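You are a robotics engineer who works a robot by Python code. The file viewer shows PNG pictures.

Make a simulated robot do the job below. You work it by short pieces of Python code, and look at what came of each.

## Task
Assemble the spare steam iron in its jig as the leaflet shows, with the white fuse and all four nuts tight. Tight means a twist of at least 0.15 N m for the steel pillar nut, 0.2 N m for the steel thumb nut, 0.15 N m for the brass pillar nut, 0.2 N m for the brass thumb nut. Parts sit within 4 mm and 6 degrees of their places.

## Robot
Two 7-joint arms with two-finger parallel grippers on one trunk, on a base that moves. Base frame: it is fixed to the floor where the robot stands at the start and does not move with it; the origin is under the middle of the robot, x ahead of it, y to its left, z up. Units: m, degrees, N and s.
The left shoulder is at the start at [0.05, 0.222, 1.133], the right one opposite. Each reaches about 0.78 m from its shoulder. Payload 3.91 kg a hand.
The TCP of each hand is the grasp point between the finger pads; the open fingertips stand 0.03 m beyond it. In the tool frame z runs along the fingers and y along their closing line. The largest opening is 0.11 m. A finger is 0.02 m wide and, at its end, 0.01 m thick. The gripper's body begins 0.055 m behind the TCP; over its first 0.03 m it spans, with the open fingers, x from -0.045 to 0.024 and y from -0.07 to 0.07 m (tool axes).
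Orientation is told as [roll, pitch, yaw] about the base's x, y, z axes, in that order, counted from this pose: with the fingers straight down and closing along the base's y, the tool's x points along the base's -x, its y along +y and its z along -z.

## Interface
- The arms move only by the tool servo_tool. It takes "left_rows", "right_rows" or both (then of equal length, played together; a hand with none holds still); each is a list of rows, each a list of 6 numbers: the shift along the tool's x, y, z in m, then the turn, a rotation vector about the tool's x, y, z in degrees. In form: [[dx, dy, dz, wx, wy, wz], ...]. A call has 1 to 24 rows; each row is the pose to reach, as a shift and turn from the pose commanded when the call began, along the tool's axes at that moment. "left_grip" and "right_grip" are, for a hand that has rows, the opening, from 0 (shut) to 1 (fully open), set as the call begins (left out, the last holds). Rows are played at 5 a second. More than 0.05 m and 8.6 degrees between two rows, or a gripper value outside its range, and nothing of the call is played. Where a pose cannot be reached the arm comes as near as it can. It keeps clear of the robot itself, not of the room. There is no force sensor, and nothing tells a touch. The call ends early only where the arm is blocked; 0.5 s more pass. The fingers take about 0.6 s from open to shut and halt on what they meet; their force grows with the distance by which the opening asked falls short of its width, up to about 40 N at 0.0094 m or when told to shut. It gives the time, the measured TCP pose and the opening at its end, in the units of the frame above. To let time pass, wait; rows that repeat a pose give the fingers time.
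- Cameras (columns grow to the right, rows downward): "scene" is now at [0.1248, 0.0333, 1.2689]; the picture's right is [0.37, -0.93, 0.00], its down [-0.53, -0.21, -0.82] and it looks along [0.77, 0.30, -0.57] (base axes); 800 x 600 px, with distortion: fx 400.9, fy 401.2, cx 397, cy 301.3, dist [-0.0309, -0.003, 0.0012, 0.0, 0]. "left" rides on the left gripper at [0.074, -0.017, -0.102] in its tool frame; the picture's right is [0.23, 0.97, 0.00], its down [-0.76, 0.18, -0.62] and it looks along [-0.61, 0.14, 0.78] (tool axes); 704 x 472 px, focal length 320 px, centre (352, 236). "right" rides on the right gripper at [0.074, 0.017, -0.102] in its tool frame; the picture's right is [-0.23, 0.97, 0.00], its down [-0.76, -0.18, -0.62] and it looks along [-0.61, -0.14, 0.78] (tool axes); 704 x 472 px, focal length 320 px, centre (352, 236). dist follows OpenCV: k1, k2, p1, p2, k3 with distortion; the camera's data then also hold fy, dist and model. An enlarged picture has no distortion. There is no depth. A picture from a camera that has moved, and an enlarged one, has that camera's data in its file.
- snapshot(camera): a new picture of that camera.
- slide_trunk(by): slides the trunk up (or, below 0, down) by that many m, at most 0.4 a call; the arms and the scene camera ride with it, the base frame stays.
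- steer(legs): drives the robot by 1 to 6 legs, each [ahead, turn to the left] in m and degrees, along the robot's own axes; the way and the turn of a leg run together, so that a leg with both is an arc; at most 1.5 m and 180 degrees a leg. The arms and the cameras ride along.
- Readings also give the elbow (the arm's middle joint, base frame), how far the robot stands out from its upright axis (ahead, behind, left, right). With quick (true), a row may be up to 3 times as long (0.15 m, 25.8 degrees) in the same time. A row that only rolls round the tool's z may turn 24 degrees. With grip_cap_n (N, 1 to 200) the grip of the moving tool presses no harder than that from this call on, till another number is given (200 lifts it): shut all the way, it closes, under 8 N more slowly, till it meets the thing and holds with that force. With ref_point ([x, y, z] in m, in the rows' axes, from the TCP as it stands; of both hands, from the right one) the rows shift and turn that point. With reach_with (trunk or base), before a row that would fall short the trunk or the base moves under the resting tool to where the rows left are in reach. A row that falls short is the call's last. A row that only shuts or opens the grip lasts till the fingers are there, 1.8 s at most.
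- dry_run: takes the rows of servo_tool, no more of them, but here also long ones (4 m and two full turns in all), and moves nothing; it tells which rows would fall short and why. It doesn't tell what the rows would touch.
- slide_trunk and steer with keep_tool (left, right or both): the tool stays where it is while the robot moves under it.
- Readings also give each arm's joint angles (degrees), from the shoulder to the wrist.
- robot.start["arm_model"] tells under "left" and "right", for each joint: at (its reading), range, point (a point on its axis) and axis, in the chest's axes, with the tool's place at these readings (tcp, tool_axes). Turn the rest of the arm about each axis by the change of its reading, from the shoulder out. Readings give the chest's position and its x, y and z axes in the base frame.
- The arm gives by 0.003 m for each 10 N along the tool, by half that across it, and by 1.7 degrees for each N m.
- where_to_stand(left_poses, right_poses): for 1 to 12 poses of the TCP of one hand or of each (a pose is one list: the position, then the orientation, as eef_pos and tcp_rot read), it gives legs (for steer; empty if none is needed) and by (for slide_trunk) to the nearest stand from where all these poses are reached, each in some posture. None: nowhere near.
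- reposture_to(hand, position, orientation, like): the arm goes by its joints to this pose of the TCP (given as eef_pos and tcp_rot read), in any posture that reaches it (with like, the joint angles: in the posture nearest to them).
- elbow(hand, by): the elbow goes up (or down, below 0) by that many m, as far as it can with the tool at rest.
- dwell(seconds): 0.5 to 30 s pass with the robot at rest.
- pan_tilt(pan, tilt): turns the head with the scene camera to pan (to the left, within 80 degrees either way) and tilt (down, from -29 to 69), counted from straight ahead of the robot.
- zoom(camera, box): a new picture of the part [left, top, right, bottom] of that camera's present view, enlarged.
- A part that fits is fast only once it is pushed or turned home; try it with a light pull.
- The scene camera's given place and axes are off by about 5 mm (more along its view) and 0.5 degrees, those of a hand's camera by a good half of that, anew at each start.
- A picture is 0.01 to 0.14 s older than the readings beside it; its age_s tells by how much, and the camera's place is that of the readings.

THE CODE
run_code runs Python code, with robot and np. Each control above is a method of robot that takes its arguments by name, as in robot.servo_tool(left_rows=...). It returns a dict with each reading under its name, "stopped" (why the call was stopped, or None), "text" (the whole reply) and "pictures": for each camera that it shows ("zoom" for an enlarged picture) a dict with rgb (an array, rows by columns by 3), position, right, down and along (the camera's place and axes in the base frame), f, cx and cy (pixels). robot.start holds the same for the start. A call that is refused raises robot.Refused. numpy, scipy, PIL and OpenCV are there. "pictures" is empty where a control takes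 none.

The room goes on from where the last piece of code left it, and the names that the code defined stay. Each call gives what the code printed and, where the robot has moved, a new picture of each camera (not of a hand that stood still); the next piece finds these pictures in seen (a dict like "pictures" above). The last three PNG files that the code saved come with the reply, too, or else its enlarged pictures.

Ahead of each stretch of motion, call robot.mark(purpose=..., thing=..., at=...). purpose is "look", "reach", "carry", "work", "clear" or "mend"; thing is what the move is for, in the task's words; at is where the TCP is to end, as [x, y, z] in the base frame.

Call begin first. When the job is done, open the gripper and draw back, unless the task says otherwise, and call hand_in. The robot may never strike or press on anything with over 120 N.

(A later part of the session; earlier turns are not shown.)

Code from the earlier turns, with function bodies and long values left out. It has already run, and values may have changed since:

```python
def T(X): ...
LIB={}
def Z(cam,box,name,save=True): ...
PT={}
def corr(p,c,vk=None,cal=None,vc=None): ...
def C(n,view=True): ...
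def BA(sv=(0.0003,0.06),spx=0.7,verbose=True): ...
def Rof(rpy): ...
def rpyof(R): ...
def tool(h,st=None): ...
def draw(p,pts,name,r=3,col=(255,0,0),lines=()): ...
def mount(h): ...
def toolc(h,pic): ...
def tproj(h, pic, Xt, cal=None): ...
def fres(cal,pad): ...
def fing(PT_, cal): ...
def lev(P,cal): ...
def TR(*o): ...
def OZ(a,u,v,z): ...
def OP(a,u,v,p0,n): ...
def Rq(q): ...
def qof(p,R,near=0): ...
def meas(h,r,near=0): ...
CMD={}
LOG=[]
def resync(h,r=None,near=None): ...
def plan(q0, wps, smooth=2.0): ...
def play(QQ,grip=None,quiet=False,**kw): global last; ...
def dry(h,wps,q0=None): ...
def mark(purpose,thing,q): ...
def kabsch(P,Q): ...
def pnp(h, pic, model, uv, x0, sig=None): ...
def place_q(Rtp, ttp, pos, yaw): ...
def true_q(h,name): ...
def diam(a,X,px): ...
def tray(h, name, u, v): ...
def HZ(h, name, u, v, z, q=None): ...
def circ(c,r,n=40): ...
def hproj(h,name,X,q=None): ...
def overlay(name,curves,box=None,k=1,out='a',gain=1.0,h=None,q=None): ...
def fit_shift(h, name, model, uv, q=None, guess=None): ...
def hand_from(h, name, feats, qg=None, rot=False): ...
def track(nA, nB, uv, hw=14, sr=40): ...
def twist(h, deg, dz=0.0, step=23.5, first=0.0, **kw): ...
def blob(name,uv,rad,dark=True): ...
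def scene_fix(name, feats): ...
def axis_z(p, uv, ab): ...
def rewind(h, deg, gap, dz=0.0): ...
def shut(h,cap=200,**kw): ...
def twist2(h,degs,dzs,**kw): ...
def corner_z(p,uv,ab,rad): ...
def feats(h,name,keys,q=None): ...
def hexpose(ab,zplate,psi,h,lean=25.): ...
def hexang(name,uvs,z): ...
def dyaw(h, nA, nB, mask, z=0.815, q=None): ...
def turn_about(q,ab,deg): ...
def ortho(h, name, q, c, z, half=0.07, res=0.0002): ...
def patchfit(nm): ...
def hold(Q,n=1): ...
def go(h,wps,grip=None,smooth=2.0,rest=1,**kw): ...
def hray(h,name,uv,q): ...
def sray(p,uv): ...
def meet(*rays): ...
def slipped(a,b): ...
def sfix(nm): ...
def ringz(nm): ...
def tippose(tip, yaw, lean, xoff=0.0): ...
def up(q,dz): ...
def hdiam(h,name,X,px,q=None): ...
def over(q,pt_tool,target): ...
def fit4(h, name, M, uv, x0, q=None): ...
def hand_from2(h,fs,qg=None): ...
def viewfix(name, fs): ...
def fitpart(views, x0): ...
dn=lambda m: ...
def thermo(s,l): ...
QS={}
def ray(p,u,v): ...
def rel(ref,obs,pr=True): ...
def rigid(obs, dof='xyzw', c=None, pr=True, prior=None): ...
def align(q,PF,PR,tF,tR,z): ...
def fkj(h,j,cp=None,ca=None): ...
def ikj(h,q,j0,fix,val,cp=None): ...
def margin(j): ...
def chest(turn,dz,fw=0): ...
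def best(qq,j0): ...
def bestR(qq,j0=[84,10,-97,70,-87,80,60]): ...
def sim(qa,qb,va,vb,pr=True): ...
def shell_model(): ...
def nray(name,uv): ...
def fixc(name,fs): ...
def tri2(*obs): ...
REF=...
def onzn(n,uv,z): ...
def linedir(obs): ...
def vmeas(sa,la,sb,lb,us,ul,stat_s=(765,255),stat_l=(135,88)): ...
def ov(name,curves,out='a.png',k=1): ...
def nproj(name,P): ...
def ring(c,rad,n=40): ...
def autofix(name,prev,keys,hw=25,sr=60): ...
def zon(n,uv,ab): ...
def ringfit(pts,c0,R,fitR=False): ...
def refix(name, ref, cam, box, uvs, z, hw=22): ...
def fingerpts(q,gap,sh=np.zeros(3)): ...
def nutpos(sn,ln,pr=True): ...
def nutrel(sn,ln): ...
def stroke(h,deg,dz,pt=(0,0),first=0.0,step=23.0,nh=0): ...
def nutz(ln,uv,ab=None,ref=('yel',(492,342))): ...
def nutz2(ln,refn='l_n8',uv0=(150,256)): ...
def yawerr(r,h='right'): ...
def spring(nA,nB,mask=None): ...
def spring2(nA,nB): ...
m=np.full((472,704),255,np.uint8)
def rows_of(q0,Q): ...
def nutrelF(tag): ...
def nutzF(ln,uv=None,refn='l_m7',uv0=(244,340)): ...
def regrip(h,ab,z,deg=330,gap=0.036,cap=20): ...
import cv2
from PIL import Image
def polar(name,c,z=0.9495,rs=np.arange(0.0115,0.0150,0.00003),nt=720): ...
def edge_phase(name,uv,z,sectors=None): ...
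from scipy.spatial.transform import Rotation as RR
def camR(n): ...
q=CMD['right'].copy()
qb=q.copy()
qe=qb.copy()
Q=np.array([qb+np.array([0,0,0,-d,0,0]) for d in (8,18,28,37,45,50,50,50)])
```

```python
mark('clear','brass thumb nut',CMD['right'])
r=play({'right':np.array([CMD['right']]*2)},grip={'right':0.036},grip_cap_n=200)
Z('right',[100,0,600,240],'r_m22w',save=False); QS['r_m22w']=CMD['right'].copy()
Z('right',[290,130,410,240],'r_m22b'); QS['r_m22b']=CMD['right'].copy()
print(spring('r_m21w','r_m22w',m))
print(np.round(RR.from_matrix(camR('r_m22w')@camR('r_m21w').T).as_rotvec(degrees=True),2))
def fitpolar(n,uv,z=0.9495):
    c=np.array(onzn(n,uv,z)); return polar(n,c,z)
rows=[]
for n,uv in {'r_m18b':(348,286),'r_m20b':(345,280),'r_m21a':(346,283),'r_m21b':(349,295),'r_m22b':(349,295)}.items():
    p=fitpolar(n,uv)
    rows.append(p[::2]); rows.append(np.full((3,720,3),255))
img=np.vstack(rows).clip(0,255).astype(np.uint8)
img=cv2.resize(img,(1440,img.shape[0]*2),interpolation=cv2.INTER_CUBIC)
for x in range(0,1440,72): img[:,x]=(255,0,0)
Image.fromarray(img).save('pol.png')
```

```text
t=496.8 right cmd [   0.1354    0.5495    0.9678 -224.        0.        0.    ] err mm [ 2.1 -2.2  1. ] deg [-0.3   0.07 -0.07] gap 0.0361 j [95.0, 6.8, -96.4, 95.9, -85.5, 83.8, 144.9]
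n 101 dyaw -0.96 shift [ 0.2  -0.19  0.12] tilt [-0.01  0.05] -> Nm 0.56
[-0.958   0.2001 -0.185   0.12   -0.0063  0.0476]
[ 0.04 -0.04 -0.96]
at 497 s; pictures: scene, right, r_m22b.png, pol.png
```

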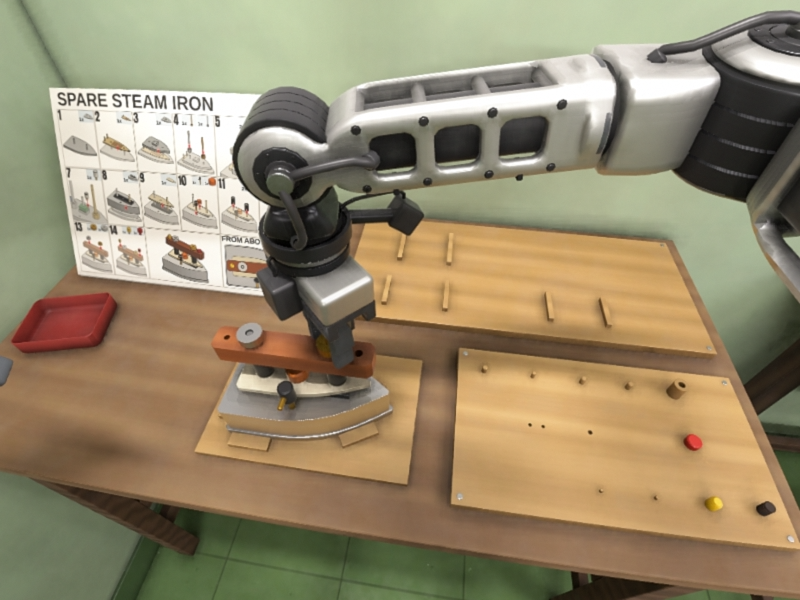

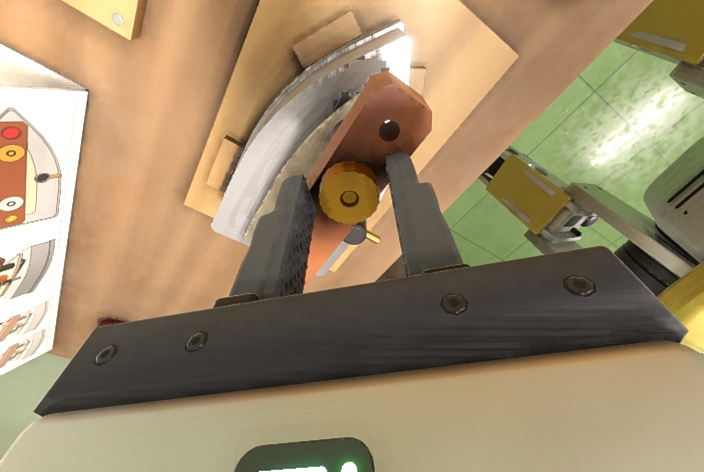

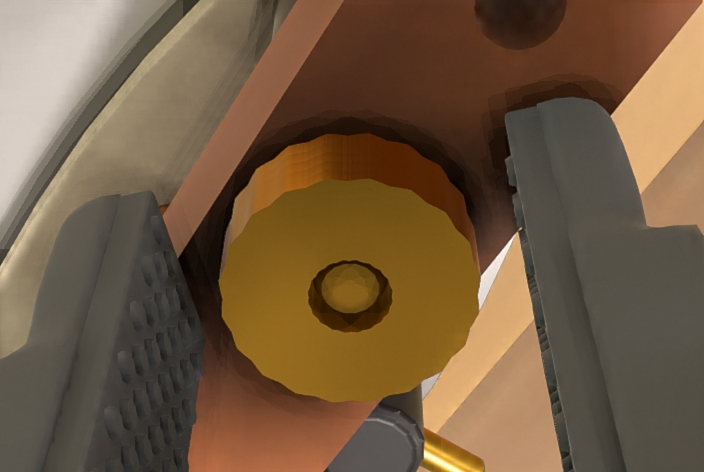

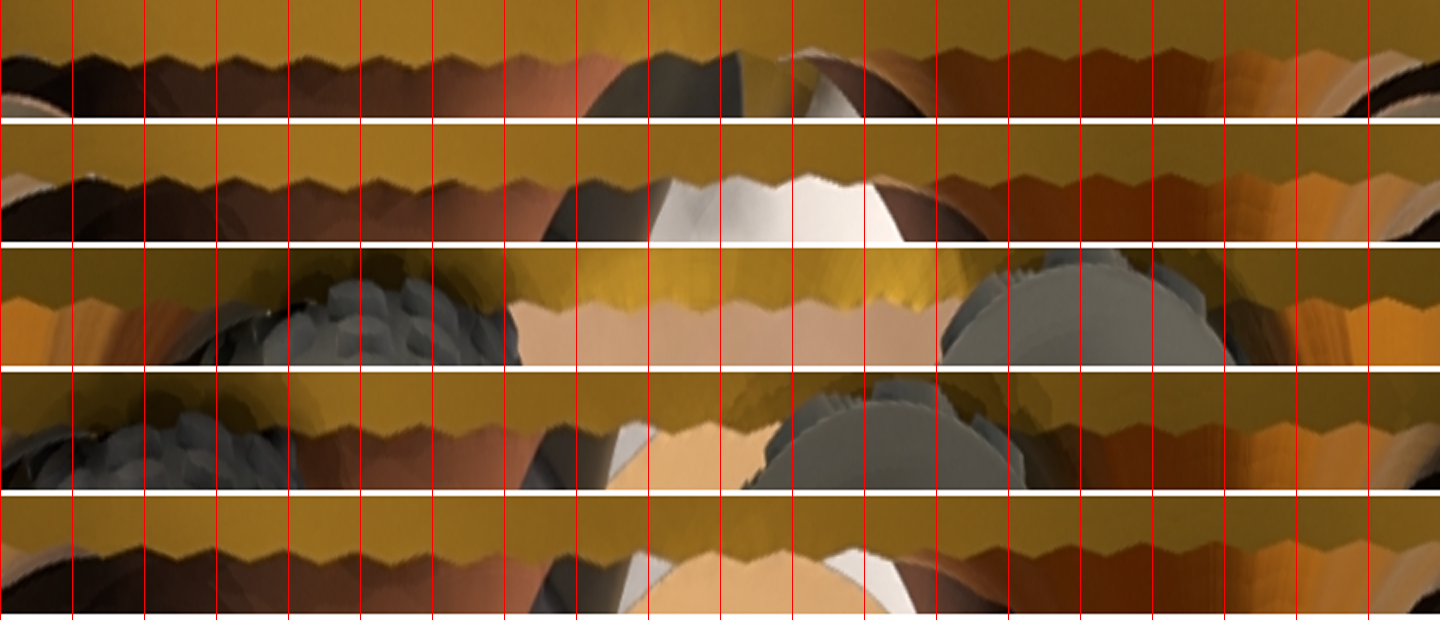

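```python
def yawerr(n,refn='r_m22w'):
    # yaw of the camera as read, minus the commanded yaw, relative to an unloaded picture
    Rn=camR(n); Rr=camR(refn)
    return Rn,Rr
for n in ['r_n14w','r_n17w','r_n18w','r_n19w','r_n20w','r_m12w','r_m13w','r_m15w','r_m16w','r_m17w','r_m18w','r_m19v','r_m19w','r_m20w','r_m21w','r_m22w']:
    dy=QS[n][3]-QS['r_m22w'][3]
    Rexp=RR.from_euler('z',dy,degrees=True).as_matrix()@camR('r_m22w')
    print(n,QS[n][3],np.round(RR.from_matrix(camR(n)@Rexp.T).as_rotvec(degrees=True),2),LIB[n]['age_s'])
```

```text
r_n14w -242.0 [-0.01 -0.18 -0.02] 0.102
r_n17w -104.0 [-0.08  0.09  0.09] 0.118
r_n18w -173.0 [0.04 0.09 0.1 ] 0.104
r_n19w -245.0 [ 0.19 -0.14  0.51] 0.124
r_n20w -245.0 [ 0.15 -0.14  0.36] 0.126
r_m12w -190.0 [ 0.18 -0.18  0.18] 0.123
r_m13w -190.0 [ 0.17 -0.19  0.16] 0.108
r_m15w -244.0 [ 0.11 -0.27  0.34] 0.098
r_m16w -244.0 [ 0.12 -0.27  0.33] 0.116
r_m17w -244.0 [-0.09 -0.07  0.27] 0.108
r_m18w -244.0 [-0.09 -0.08  0.25] 0.127
r_m19v -219.0 [-0.13 -0.1   0.3 ] 0.097
r_m19w -228.0 [-0.   -0.18  0.81] 0.099
r_m20w -228.0 [-0.06 -0.22  0.28] 0.101
r_m21w -224.0 [-0.04  0.04  0.96] 0.099
r_m22w -224.0 [-0.  0.  0.] 0.117
at 497 s; pictures: none, as the robot has not moved
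```

```python
ks=list(LIB.keys())
print(len(ks))
print(' '.join(ks))
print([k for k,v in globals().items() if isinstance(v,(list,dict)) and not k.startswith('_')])
```

```text
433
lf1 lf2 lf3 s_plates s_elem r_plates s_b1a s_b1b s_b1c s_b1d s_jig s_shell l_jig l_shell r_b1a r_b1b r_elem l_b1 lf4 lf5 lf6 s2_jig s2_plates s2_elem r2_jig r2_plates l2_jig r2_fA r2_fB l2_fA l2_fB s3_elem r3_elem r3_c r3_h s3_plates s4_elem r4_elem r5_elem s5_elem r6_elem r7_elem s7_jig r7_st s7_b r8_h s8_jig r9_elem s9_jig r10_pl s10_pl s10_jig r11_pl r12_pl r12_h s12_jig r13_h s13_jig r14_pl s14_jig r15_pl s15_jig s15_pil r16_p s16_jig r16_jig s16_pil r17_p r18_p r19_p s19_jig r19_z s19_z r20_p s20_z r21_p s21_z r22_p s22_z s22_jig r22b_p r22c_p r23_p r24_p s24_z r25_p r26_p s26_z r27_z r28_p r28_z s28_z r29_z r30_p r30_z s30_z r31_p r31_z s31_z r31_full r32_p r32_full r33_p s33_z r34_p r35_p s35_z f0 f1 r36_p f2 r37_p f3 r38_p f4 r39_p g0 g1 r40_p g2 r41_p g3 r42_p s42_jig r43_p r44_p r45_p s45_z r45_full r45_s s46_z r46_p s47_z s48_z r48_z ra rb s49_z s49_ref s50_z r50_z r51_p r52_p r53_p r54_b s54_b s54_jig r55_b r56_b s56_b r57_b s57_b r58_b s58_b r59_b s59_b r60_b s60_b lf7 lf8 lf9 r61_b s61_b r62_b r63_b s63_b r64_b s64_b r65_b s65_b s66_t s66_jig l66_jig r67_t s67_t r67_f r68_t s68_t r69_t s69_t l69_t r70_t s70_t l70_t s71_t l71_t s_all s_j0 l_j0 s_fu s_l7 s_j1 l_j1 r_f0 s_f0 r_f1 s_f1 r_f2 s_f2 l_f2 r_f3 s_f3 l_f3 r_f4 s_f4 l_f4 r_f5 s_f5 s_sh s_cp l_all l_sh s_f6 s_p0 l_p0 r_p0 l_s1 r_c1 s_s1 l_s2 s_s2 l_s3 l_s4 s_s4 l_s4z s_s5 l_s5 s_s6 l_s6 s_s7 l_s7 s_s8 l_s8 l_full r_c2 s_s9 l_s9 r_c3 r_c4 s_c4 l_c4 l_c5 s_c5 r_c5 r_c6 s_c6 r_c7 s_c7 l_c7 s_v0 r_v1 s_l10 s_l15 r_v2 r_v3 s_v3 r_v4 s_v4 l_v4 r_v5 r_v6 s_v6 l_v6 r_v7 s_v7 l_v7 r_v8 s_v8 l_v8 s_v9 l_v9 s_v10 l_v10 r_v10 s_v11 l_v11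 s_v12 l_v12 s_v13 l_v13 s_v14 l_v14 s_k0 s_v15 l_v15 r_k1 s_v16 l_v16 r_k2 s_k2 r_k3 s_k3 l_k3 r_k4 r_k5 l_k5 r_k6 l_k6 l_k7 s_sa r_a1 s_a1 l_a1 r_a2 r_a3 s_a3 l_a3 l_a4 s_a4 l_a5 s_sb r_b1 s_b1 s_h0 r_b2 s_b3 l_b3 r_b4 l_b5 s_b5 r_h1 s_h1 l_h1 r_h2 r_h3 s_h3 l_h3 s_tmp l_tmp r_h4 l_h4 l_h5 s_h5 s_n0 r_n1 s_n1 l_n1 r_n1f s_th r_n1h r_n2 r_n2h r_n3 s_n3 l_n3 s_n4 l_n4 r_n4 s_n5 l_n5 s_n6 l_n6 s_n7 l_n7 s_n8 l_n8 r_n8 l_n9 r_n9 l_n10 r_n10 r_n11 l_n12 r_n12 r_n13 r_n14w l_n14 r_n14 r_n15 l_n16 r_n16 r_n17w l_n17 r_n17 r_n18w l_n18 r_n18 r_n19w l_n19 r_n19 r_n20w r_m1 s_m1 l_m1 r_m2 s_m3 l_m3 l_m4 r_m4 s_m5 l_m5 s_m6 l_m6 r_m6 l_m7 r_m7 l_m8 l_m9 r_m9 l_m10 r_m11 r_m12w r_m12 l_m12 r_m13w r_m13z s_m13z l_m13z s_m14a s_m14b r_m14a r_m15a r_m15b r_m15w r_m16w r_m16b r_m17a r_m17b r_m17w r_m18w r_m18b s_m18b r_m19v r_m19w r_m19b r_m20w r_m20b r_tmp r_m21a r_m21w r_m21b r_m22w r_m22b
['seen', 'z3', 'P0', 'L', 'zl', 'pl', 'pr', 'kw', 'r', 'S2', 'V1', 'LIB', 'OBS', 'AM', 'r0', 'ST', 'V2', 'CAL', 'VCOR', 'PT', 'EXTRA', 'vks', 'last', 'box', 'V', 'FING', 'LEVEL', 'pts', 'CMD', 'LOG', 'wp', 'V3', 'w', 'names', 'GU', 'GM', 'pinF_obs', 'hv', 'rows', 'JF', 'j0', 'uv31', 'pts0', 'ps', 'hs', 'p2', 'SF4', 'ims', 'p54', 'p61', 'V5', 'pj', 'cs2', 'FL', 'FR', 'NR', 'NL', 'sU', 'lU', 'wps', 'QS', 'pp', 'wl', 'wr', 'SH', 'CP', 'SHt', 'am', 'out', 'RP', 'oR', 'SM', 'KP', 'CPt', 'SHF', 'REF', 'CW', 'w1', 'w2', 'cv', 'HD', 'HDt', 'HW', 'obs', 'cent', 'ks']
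at 497 s; pictures: none, as the robot has not moved
```

```python
print(len(LOG), type(LOG[0]))
e=LOG[-1]
if isinstance(e,dict): print({k:(v if not isinstance(v,(str,dict)) else type(v)) for k,v in e.items()})
else: print([type(x) for x in e]); print(e)
```

```text
259 <class 'tuple'>
[<class 'float'>, <class 'str'>, <class 'numpy.ndarray'>, <class 'numpy.ndarray'>]
(496.8, 'right', array([   0.1354,    0.5495,    0.9678, -224.    ,    0.    ,    0.    ]), array([[   0.1375,    0.5473,    0.9688, -224.3   ,    0.0716,   -0.0698]]))
at 497 s; pictures: none, as the robot has not moved
```

```python
for i,(t,h,c,mq) in enumerate(LOG):
    mq=np.ravel(mq)
    if h=='right' and 0.11<c[0]<0.16 and 0.53<c[1]<0.66 and (t<270 or 400<t<470):
        dy=(mq[3]-c[3]+180)%360-180
        print(i,t,np.round(c[:4],4),'dyaw %.2f'%dy, np.round((mq[:3]-c[:3])*1000,1))
```

```text
954   0.8999 -87.4133] dyaw 0.01 [-0.6 -1.2  0.9]
21 50.6 [ 0.1357  0.6365  0.936  92.    ] dyaw 0.00 [ 0.8 -0.3  0.4]
22 51.9 [ 0.1355  0.6375  0.9262 92.    ] dyaw -0.10 [-1.  -2.  -1.8]
23 53.0 [ 0.1361  0.6367  0.9232 92.    ] dyaw 0.00 [ 0.1 -1.3 -0.4]
24 56.2 [   0.1361    0.6367    0.9212 -228.    ] dyaw 0.10 [-0.5 -1.3 -0.2]
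25 57.3 [   0.1361    0.6367    0.9212 -228.    ] dyaw 0.20 [-0.8 -0.9  0.4]
26 60.5 [ 0.1361  0.6367  0.9204 92.    ] dyaw -0.10 [ 0.4 -0.6  0.3]
27 61.1 [ 0.1361  0.6367  0.9204 92.    ] dyaw -0.10 [ 0.3 -0.6  0.3]
28 64.8 [   0.1361    0.6367    0.9178 -195.    ] dyaw -0.20 [-0.1 -1.4  1.1]
29 65.3 [   0.1361    0.6367    0.9178 -195.    ] dyaw 0.10 [ 0.1  0.9 -0.7]
30 68.4 [ 0.1361  0.6367  0.9188 92.    ] dyaw 0.20 [-0.3 -1.3  0.7]
31 68.9 [ 0.1361  0.6367  0.9188 92.    ] dyaw 0.20 [-0.3 -1.3  0.8]
32 73.0 [   0.1361    0.6367    0.9178 -228.    ] dyaw -0.20 [ 0.1 -1.1 -1.3]
33 74.4 [   0.1361    0.6367    0.9178 -228.    ] dyaw -0.20 [-0.6 -1.8  0.4]
34 77.5 [ 0.1361  0.6367  0.9178 92.    ] dyaw 0.00 [-0.3 -0.8 -0. ]
35 78.1 [ 0.1361  0.6367  0.9178 92.    ] dyaw 0.00 [ 0.  -0.8  0.1]
36 81.8 [   0.1361    0.6367    0.9171 -228.    ] dyaw -0.30 [-1.4 -0.6 -0.6]
37 82.5 [   0.1361    0.6367    0.9171 -228.    ] dyaw 0.10 [-1.4 -0.5 -0.6]
38 85.7 [ 0.1361  0.6367  0.9171 92.    ] dyaw 0.00 [-1.6 -0.5 -0.3]
39 86.3 [ 0.1361  0.6367  0.9171 92.    ] dyaw 0.00 [-1.3 -0.6 -0.3]
40 88.9 [  0.1361   0.6367   0.9166 -98.    ] dyaw -0.20 [-1.3 -0.7 -0.4]
41 91.0 [   0.1361    0.6367    0.9162 -228.    ] dyaw 0.20 [ 0.2 -1.2 -1. ]
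42 91.7 [   0.1361    0.6367    0.9162 -228.    ] dyaw 0.20 [ 0.2 -1.1 -1. ]
43 92.5 [   0.1361    0.6367    0.9162 -188.    ] dyaw 0.10 [-0.4 -3.6  0.9]
44 93.1 [   0.1361    0.6367    0.9162 -188.    ] dyaw 0.20 [ 1.  -1.9  0.6]
45 94.8 [   0.1361    0.6367    0.9162 -216.    ] dyaw 0.00 [ 0.  -2.5 -0.7]
46 95.8 [   0.1361    0.6367    0.9162 -216.    ] dyaw 0.00 [ 0.3 -3.  -0.8]
47 97.3 [   0.1361    0.6367    0.9162 -114.    ] dyaw 0.00 [ 2.  -0.2 -1.4]
48 99.5 [   0.1313    0.6264    0.8692 -114.    ] dyaw 0.00 [-0.  -1.3 -0.9]
49 101.1 [   0.1313    0.6264    0.8692 -114.    ] dyaw 0.18 [ 0.3 -1.5 -1. ]
50 102.4 [   0.1306    0.6268    0.8692 -118.    ] dyaw 0.28 [ 0.2 -1.5 -1. ]
51 103.9 [   0.1292    0.6278    0.8692 -126.    ] dyaw 0.46 [-0.2 -2.1 -1. ]
52 105.0 [   0.1289    0.628     0.8692 -128.    ] dyaw 0.26 [-0.2 -2.  -1. ]
53 106.0 [   0.1289    0.628     0.8692 -128.    ] dyaw 0.26 [-0.2 -2.  -1. ]
54 106.7 [   0.1289    0.628     0.8762 -128.    ] dyaw 0.26 [-0.8 -1.1 -0.2]
55 108.9 [  0.1413   0.6271   0.8692 -65.19  ] dyaw -0.01 [-0.3 -0.9  1.2]
56 110.7 [  0.1413   0.6271   0.8692 -65.19  ] dyaw 0.01 [-1.4 -1.   0.3]
57 112.4 [  0.1375   0.6261   0.8692 -85.19  ] dyaw 0.57 [ 0.5 -0.4  0. ]
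58 113.4 [  0.1375   0.6261   0.8692 -85.19  ] dyaw -0.13 [-0.7 -1.6 -0.2]
59 114.7 [  0.1404   0.6036   0.9041 -81.53  ] dyaw 0.10 [-0.4 -1.4 -1.6]
64 124.3 [ 0.1358  0.5496  0.9327 86.    ] dyaw -0.10 [ 2.  -0.9 -0.1]
65 125.2 [ 0.1353  0.5475  0.9292 86.    ] dyaw -0.10 [ 1.  -1.5  0.3]
66 126.3 [ 0.1355  0.5478  0.9212 86.    ] dyaw -0.10 [ 1.4 -2.1 -0.1]
67 129.6 [   0.1355    0.5478    0.9197 -224.    ] dyaw -0.50 [ 2.6 -0.9  1.6]
68 130.4 [   0.1355    0.5478    0.9197 -224.    ] dyaw 0.20 [-0.1 -1.9 -1.1]
69 133.7 [ 0.1355  0.5478  0.9204 98.    ] dyaw 0.30 [-1.  -0.5  0.1]
70 134.2 [ 0.1355  0.5478  0.9204 98.    ] dyaw -0.00 [ 0.8 -0.6 -0.4]
71 137.4 [   0.1355    0.5478    0.9195 -224.    ] dyaw -0.20 [ 1.6 -1.  -0.8]
72 138.3 [   0.1355    0.5478    0.9195 -224.    ] dyaw -0.30 [-1.  -2.5  0.1]
73 141.5 [ 0.1355  0.5478  0.9195 98.    ] dyaw 0.40 [-0.1 -0.6  1. ]
74 142.0 [ 0.1355  0.5478  0.9195 98.    ] dyaw 0.00 [ 0.7 -1.9  1. ]
75 145.3 [   0.1355    0.5478    0.9186 -224.    ] dyaw -0.20 [ 1.2 -1.  -0.1]
76 145.8 [   0.1355    0.5478    0.9186 -224.    ] dyaw -0.50 [-0.4 -2.3  0.1]
77 149.3 [ 0.1355  0.5478  0.9186 98.    ] dyaw 0.10 [-0.9 -1.8  0.2]
78 149.8 [ 0.1355  0.5478  0.9186 98.    ] dyaw 0.00 [ 0.  -2.1 -0.8]
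79 153.1 [   0.1355    0.5478    0.9177 -224.    ] dyaw -0.60 [ 2.  -0.8 -0.4]
80 153.6 [   0.1355    0.5478    0.9177 -224.    ] dyaw -0.20 [-0.5 -0.6 -1.5]
81 157.1 [ 0.1355  0.5478  0.9177 98.    ] dyaw 0.20 [-0.3 -0.9  0.5]
82 157.6 [ 0.1355  0.5478  0.9177 98.    ] dyaw -0.10 [ 1.4 -0.5 -1.2]
83 160.9 [   0.1355    0.5478    0.9168 -224.    ] dyaw 0.20 [-0.2  0.2 -0.1]
84 161.5 [   0.1355    0.5478    0.9168 -224.    ] dyaw -0.10 [-0.1 -2.1 -0.2]
85 164.7 [ 0.1355  0.5478  0.9168 98.    ] dyaw 0.40 [-0.7 -0.9 -0.4]
86 165.2 [ 0.1355  0.5478  0.9168 98.    ] dyaw 0.40 [ 1.2 -0.5  0.5]
87 168.5 [   0.1355    0.5478    0.9159 -224.    ] dyaw 0.10 [-0.8  0.8  0.9]
88 169.2 [   0.1355    0.5478    0.9159 -224.    ] dyaw -0.10 [-0.4 -0.9 -0.9]
89 171.0 [  0.1355   0.5478   0.9159 -65.2   ] dyaw 0.10 [-0.1 -1.  -0.6]
90 173.3 [  0.1405   0.5388   0.8696 -65.2   ] dyaw 0.22 [ 0.1 -1.4 -0.8]
91 174.4 [  0.1414   0.5392   0.8696 -67.725 ] dyaw -0.05 [-0.2 -1.6 -0.6]
92 176.3 [  0.1366   0.5383   0.8696 -92.725 ] dyaw 0.67 [-1.7 -2.2  0.7]
93 177.2 [  0.136    0.5384   0.8696 -95.725 ] dyaw 0.22 [-1.3 -1.3  0.7]
94 178.2 [  0.136    0.5384   0.8696 -95.725 ] dyaw 0.12 [-0.  -1.9  0. ]
95 179.2 [  0.1354   0.5386   0.8696 -94.    ] dyaw 0.28 [-0.2 -1.9  0.3]
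96 180.6 [   0.1323    0.5392    0.8696 -110.    ] dyaw 0.58 [-0.1 -1.4 -0.4]
97 181.6 [   0.1323    0.5392    0.8696 -110.    ] dyaw 0.08 [-0.3 -1.4 -0.4]
124 241.6 [   0.1346    0.5965    0.9116 -180.174 ] dyaw -0.23 [ 1.1 -1.4 -0.4]
125 243.0 [   0.1346    0.5965    0.9001 -178.474 ] dyaw -0.23 [ 1.7 -0.5  0.8]
126 243.9 [   0.1346    0.5965    0.8961 -178.474 ] dyaw -0.03 [ 0.5 -1.5  4.6]
127 245.7 [   0.1346    0.5965    0.9026 -178.474 ] dyaw -0.03 [ 2.6 -0.7  1. ]
128 248.1 [   0.1346    0.5965    0.985  -179.    ] dyaw -0.00 [ 2.4 -3.1 -0.3]
207 400.3 [   0.1334    0.6383    0.971  -242.    ] dyaw 0.00 [ 1.4 -1.8  0.2]
208 404.2 [ 0.1342  0.6367  0.974  80.    ] dyaw -0.10 [ 0.9 -1.7  0.5]
209 405.1 [ 0.1342  0.6367  0.974  80.    ] dyaw 0.00 [ 1.4 -1.9  0.5]
210 408.4 [   0.1342    0.6367    0.9717 -242.    ] dyaw -0.50 [ 2.3 -1.4  1.1]
211 412.0 [ 0.1342  0.6367  0.9729 80.    ] dyaw 0.10 [ 0.8 -1.2 -0.2]
212 412.7 [ 0.1342  0.6367  0.9729 80.    ] dyaw -0.20 [ 0.8 -2.  -0.2]
213 415.9 [   0.1342    0.6367    0.9706 -242.    ] dyaw -0.30 [ 0.6 -2.   1.8]
214 419.6 [ 0.1342  0.6367  0.9718 80.    ] dyaw 0.30 [-0.4 -2.1  1.6]
215 420.3 [ 0.1342  0.6367  0.9718 80.    ] dyaw -0.10 [ 1.9 -1.6  0.1]
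216 423.6 [   0.1342    0.6367    0.9699 -242.    ] dyaw -0.30 [ 1.7 -1.2  2.4]
217 427.3 [ 0.1342  0.6367  0.9707 80.    ] dyaw -0.10 [-0.7 -3.   1.8]
218 428.1 [ 0.1342  0.6367  0.9707 80.    ] dyaw -0.00 [ 1.5 -2.2  1.2]
219 429.7 [  0.1342   0.6367   0.9698 -35.    ] dyaw -0.40 [ 1.4 -1.7  1.7]
220 430.6 [   0.1342    0.6367    0.9696 -104.    ] dyaw -0.20 [ 2.3 -1.8  1.9]
221 431.7 [   0.1342    0.6367    0.9694 -173.    ] dyaw -0.10 [ 2.5 -2.1  1.9]
222 432.8 [   0.1342    0.6367    0.9692 -245.    ] dyaw 0.10 [ 2.2 -2.   2. ]
223 433.6 [   0.1342    0.6367    0.9692 -245.    ] dyaw -0.10 [ 0.2 -0.9  0.5]
227 443.8 [ 0.1346  0.5499  0.9854 86.    ] dyaw -0.20 [ 1.1 -0.2 -0.1]
228 444.9 [ 0.1361  0.5491  0.9799 86.    ] dyaw -0.20 [ 1.9 -1.2  0.1]
229 446.2 [ 0.1359  0.5494  0.9711 86.    ] dyaw -0.20 [ 0.2 -1.2  0.9]
230 449.4 [   0.1353    0.5494    0.9701 -244.    ] dyaw -0.10 [-0.2 -0.8  0.8]
231 453.3 [ 0.1354  0.5488  0.9723 86.    ] dyaw -0.20 [ 0.6 -0.5  0.2]
232 454.1 [ 0.1354  0.5488  0.9723 86.    ] dyaw -0.10 [ 0.5 -0.7  0.2]
233 457.8 [   0.1354    0.5488    0.9701 -244.    ] dyaw -0.30 [ 1.1 -1.3  1.6]
234 461.4 [ 0.1354  0.5488  0.9711 86.    ] dyaw -0.20 [ 0.9 -1.6  0.9]
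235 462.2 [ 0.1354  0.5488  0.9711 86.    ] dyaw -0.00 [ 0.8 -1.7  0.9]
236 465.6 [   0.1354    0.5488    0.969  -244.    ] dyaw -0.20 [-0.3 -1.4  0.3]
237 469.3 [ 0.1354  0.5495  0.97   86.    ] dyaw -0.10 [ 0.7 -1.1  0.4]
at 497 s; pictures: none, as the robot has not moved
```

```python
print(REF['R'],REF['F'])
qs=np.array([0.1345,0.6367,0.9685,-65,0,0])
Q=np.array([[0.1354,0.5495,0.980,-210,0,0],[0.1354,0.5520,0.991,-190,0,0],[0.1350,0.5750,0.994,-168,0,0],[0.1346,0.6100,0.994,-146,0,0],[0.1345,0.6330,0.992,-124,0,0],[0.1345,0.6367,0.988,-102,0,0],[0.1345,0.6367,0.984,-82,0,0],[0.1345,0.6367,0.976,-69,0,0],qs])
mark('reach','steel thumb nut',qs)
play({'right':Q},quick=True)
Z('right',[290,130,410,240],'r_t1'); QS['r_t1']=CMD['right'].copy()
```

```text
[0.1363 0.6361 0.947 ] [0.1364 0.5489 0.9474]
t=498.9 right cmd [  0.1345   0.6367   0.9685 -65.       0.       0.    ] err mm [ 0.3 -3.4 -0.4] deg [-0.1   0.04 -0.09] gap 0.0361 j [91.2, -10.1, -92.6, 73.8, -88.0, 87.5, -19.1]
at 499 s; pictures: scene, right, r_t1.png
```

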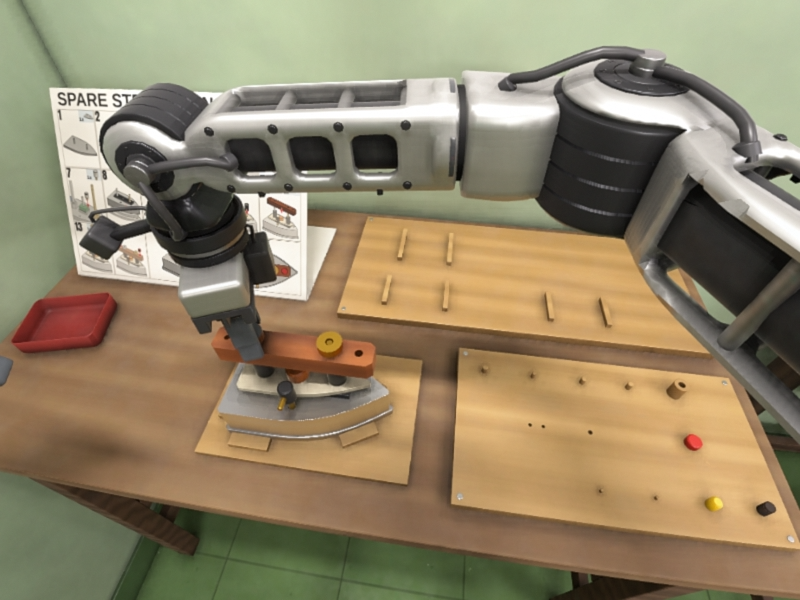

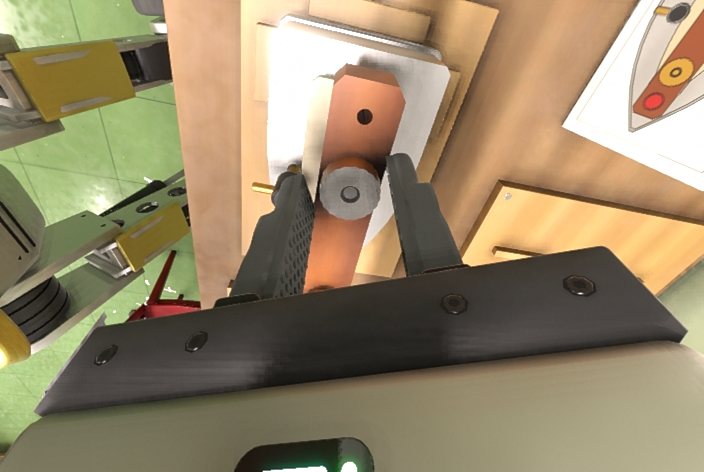

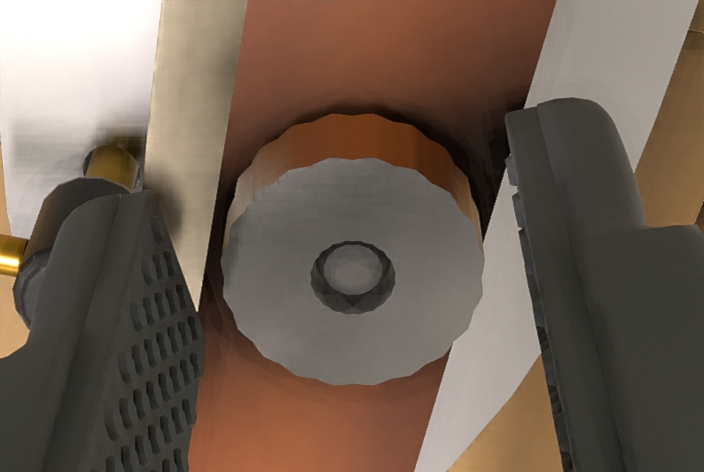

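```python
qb=CMD['right'].copy(); qe=qb.copy(); qe[3]-=55
mark('work','steel thumb nut',qe)
shut('right',200)
Z('right',[290,130,410,240],'r_t2a',save=False); QS['r_t2a']=CMD['right'].copy()
Q=np.array([qb+np.array([0,0,0,-d,0,0]) for d in (8,19,30,41,50,55,55,55)])
play({'right':Q})
Z('right',[100,0,600,240],'r_t2w',save=False); QS['r_t2w']=CMD['right'].copy()
Z('right',[290,130,410,240],'r_t2b',save=False); QS['r_t2b']=CMD['right'].copy()
Image.fromarray(np.hstack([LIB['r_t2a']['rgb'],LIB['r_t2b']['rgb']])).save('a.png')
```

```text
t=499.7 right cmd [  0.1345   0.6367   0.9685 -65.       0.       0.    ] err mm [ 0.4 -2.  -0.1] deg [-0.1   0.04 -0.09] gap 0.0242 j [91.3, -10.1, -92.5, 73.8, -88.0, 87.5, -19.1]
t=501.3 right cmd [   0.1345    0.6367    0.9685 -120.        0.        0.    ] err mm [-0.  -2.  -0.2] deg [0.4 0.  0. ] gap 0.0242 j [91.8, -10.1, -93.2, 73.8, -87.3, 87.0, 35.4]
at 501 s; pictures: scene, right, a.png
```

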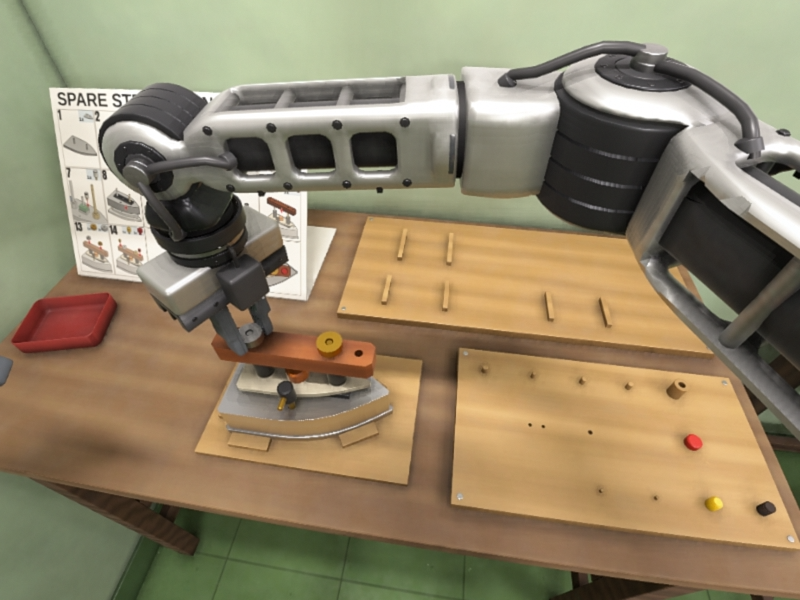

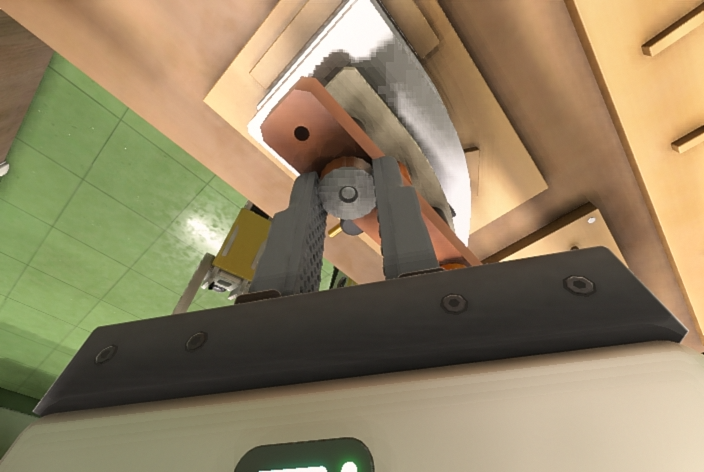

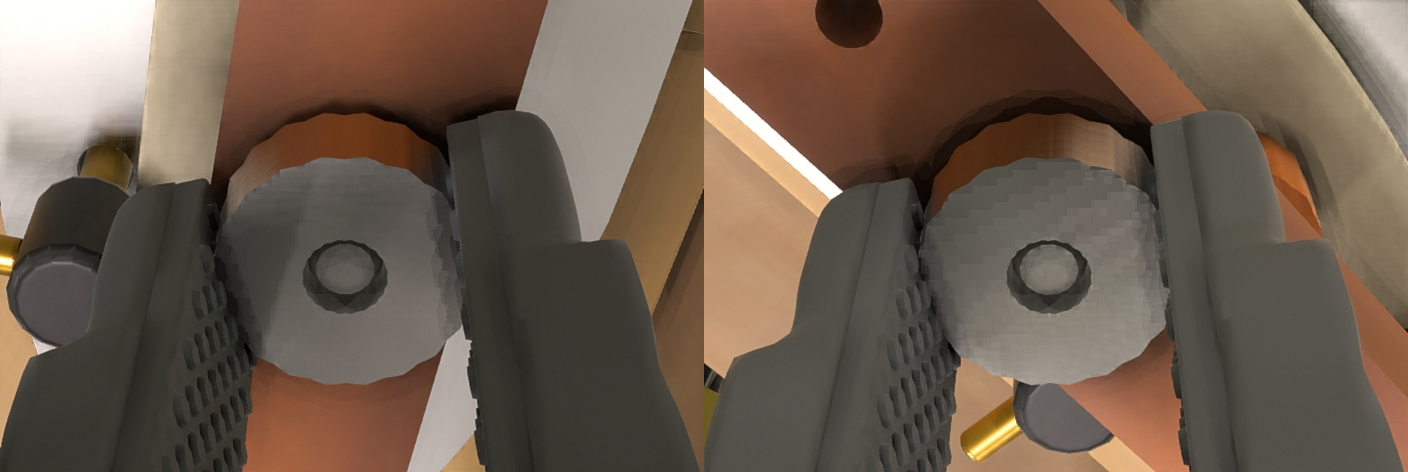

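```python
qb=CMD['right'].copy(); qe=qb.copy(); qe[3]-=30
mark('work','steel thumb nut',qe)
Q=np.array([qb+np.array([0,0,0,-d,0,0]) for d in (8,17,25,30,30,30)])
play({'right':Q})
Z('right',[100,0,600,240],'r_t3w',save=False); QS['r_t3w']=CMD['right'].copy()
Z('right',[290,130,410,240],'r_t3b',save=False); QS['r_t3b']=CMD['right'].copy()
Image.fromarray(np.hstack([LIB['r_t2b']['rgb'],LIB['r_t3b']['rgb']])).save('a.png')
```

```text
t=502.6 right cmd [   0.1345    0.6367    0.9685 -150.        0.        0.    ] err mm [ 0.6 -2.6  0.3] deg [ 0.6  -0.09 -0.05] gap 0.0242 j [92.1, -10.3, -93.6, 73.6, -86.9, 86.8, 65.3]
at 503 s; pictures: scene, right, a.png
```

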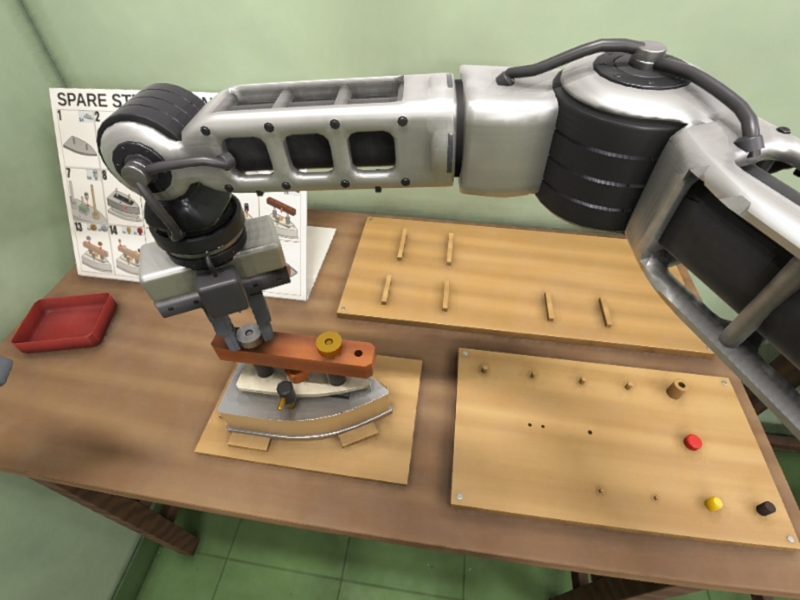

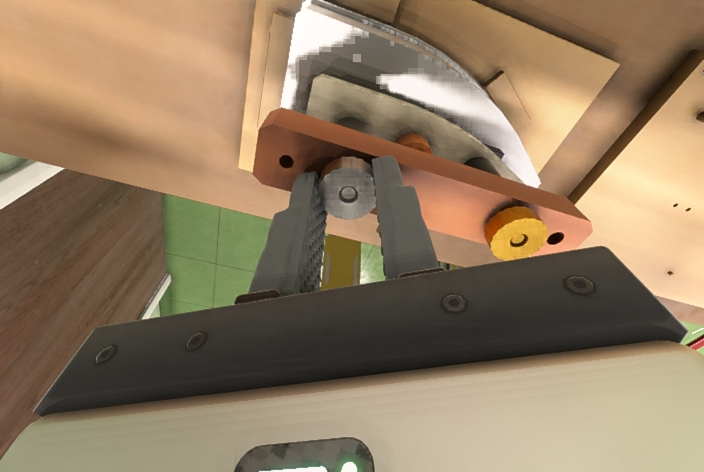

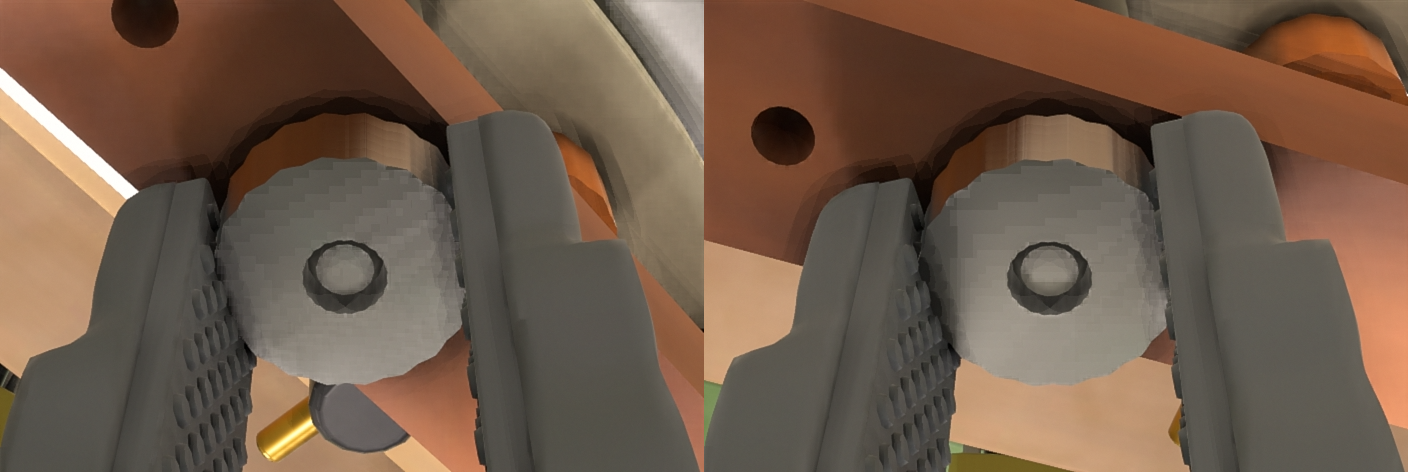

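```python
mark('clear','steel thumb nut',CMD['right'])
r=play({'right':np.array([CMD['right']]*2)},grip={'right':0.036},grip_cap_n=200)
Z('right',[100,0,600,240],'r_t4w',save=False); QS['r_t4w']=CMD['right'].copy()
print(spring('r_t3w','r_t4w',m))
print(np.round(RR.from_matrix(camR('r_t4w')@camR('r_t3w').T).as_rotvec(degrees=True),2))
Z('scene',[660,415,790,530],'s_y0')
Z('scene',[70,215,160,285],'s_lf14')
print(PT['yellow'],PT['red'],REF['yel'],REF['red'])
```

```text
t=503.4 right cmd [   0.1345    0.6367    0.9685 -150.        0.        0.    ] err mm [ 0.8 -2.5  0.4] deg [-0.2  -0.17 -0.1 ] gap 0.0362 j [92.2, -10.3, -93.6, 73.7, -86.9, 86.7, 65.9]
n 199 dyaw -0.47 shift [-0.27  1.57 -0.89] tilt [-0.5  -0.09] -> Nm 0.28
[-0.4698 -0.2731  1.5712 -0.8946 -0.5048 -0.0946]
[ 0.07  0.06 -0.74]
[0.5889 0.0376 0.8285] [0.656  0.0569 0.8244] [0.1358 0.6657 0.9359] [0.1361 0.5187 0.9359]
at 503 s; pictures: scene, right, s_y0.png, s_lf14.png
```

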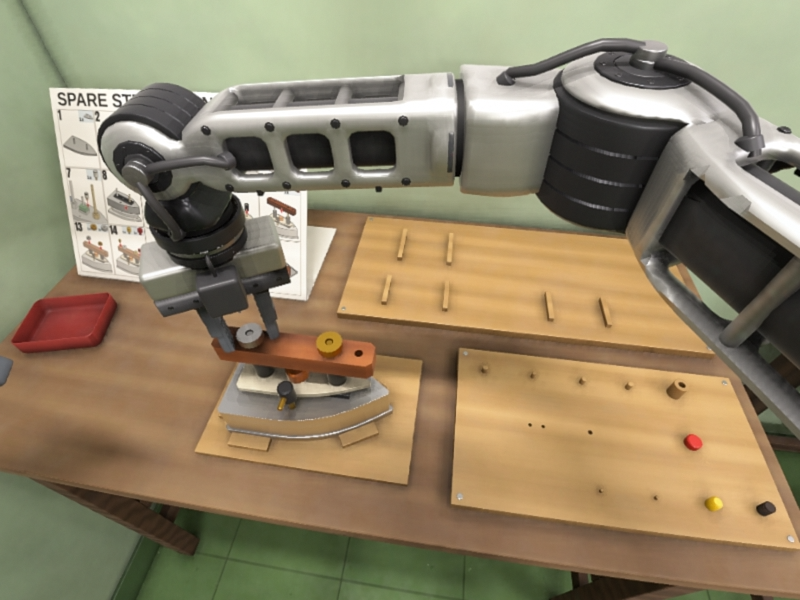

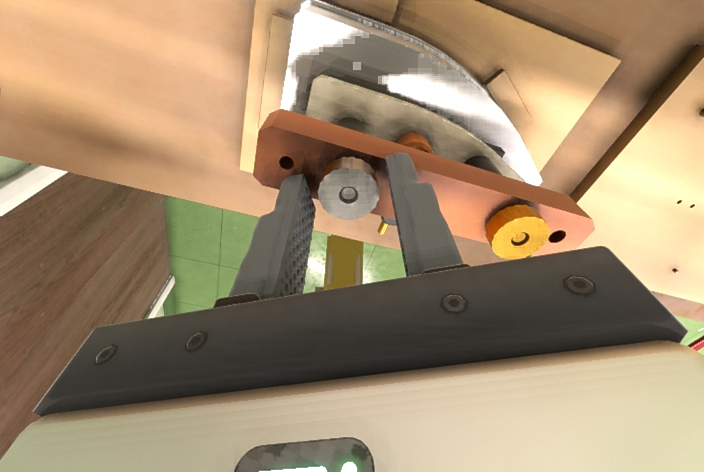

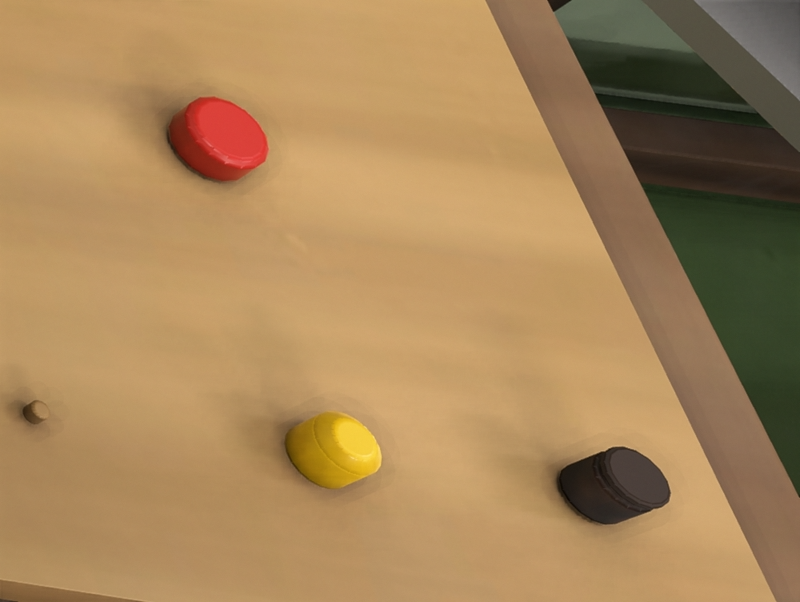

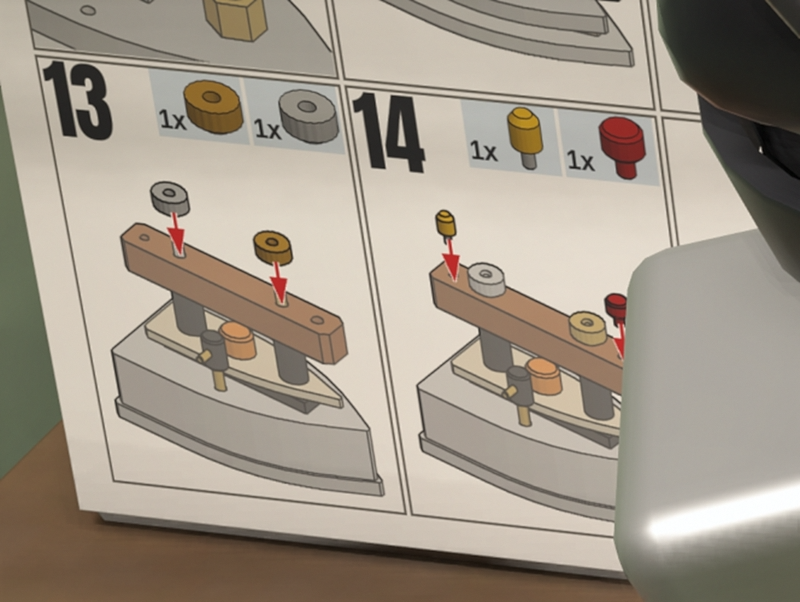

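```python
print('yel',onzn('s_y0',(350,435),0.8285),'red',onzn('s_y0',(226,132),0.8244))
print(T(PT['yellow']),T(PT['red']))
# earlier brass thumb nut pick for offset reference
for i,(t,h,c,mq) in enumerate(LOG[222:228]): print(t,h,np.round(c,4),np.round(np.ravel(mq),4))
wp=[([0.1345,0.6367,0.995,-146,0,0],0.015),([0.125,0.42,0.995,-118,0,0],0.045),([0.072,0.135,0.895,-90,0,0],0.045),([0.0698,0.1206,0.872,-90,0,0],0.015)]
print(dry('right',wp+[([0.0698,0.1206,0.846,-90,0,0],0.015),([0.0698,0.1206,0.9,-90,0,0],0.015),([0.12,0.4,1.01,-90,0,0],0.015),([0.1358,0.6657,1.01,-90,0,0],0.015),([0.1358,0.6657,0.96,-90,0,0],0.015)]))
```

```text
yel [0.0706 0.1206 0.8285] red [0.1396 0.1202 0.8244]
[0.0698 0.1206 0.8285] [0.1395 0.1197 0.8244]
432.8 right [   0.1342    0.6367    0.9692 -245.        0.        0.    ] [   0.1364    0.6347    0.9712 -244.9      -0.1811   -0.0848]
433.6 right [   0.1342    0.6367    0.9692 -245.        0.        0.    ] [   0.1344    0.6358    0.9697 -245.0997   -0.3142   -0.0356]
437.9 right [ 0.109   0.1728  0.8648 20.      0.      0.    ] [ 0.1088  0.1708  0.8634 19.8001 -0.0602 -0.128 ]
439.2 right [ 0.1102  0.1733  0.8452 20.      0.      0.    ] [ 0.1094  0.1713  0.8461 19.6997  0.2557 -0.1209]
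440.2 right [ 0.1102  0.1733  0.8452 20.      0.      0.    ] [ 0.1098  0.1715  0.8461 19.8     0.0339 -0.0941]
443.8 right [ 0.1346  0.5499  0.9854 86.      0.      0.    ] [ 0.1357  0.5497  0.9853 85.8003  0.2919 -0.1217]
64 rows; right hand would fall short: row 6, 10, 11, 12 (row 6: joint 4 at its end (1 is at the shoulder); short by 0.095 m and 8.0 degrees; another posture of the arm reaches the last pose; with reach_with the robot looks for a place from which the rows are in reach)
None
at 503 s; pictures: scene
```

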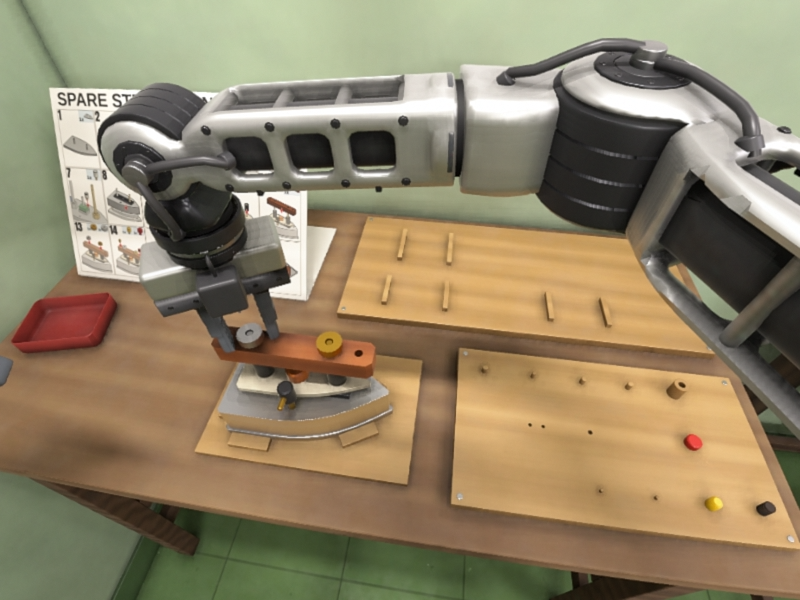

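```python
print({k:(v if not isinstance(v,(dict,str)) else '..') for k,v in r.items()} if isinstance(r,dict) else r)
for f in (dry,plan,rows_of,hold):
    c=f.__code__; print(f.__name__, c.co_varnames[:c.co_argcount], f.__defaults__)
```

```text
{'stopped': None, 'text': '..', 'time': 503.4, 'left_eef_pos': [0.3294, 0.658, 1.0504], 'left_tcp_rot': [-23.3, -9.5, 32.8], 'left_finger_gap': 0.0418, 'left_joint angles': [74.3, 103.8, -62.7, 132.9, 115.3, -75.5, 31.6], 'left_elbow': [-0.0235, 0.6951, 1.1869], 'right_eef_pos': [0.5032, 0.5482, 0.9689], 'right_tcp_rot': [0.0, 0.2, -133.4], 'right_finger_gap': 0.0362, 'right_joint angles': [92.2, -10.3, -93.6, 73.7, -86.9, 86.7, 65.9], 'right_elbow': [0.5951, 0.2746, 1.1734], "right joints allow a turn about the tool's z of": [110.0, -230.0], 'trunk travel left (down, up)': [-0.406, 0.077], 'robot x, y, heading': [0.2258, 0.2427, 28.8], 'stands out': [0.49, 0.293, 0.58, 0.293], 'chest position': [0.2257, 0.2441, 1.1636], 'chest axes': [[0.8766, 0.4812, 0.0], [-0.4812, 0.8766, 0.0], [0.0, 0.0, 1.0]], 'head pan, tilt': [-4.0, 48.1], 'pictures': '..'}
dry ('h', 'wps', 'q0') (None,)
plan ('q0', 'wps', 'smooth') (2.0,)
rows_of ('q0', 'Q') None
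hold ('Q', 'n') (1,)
at 503 s; pictures: none, as the robot has not moved
```

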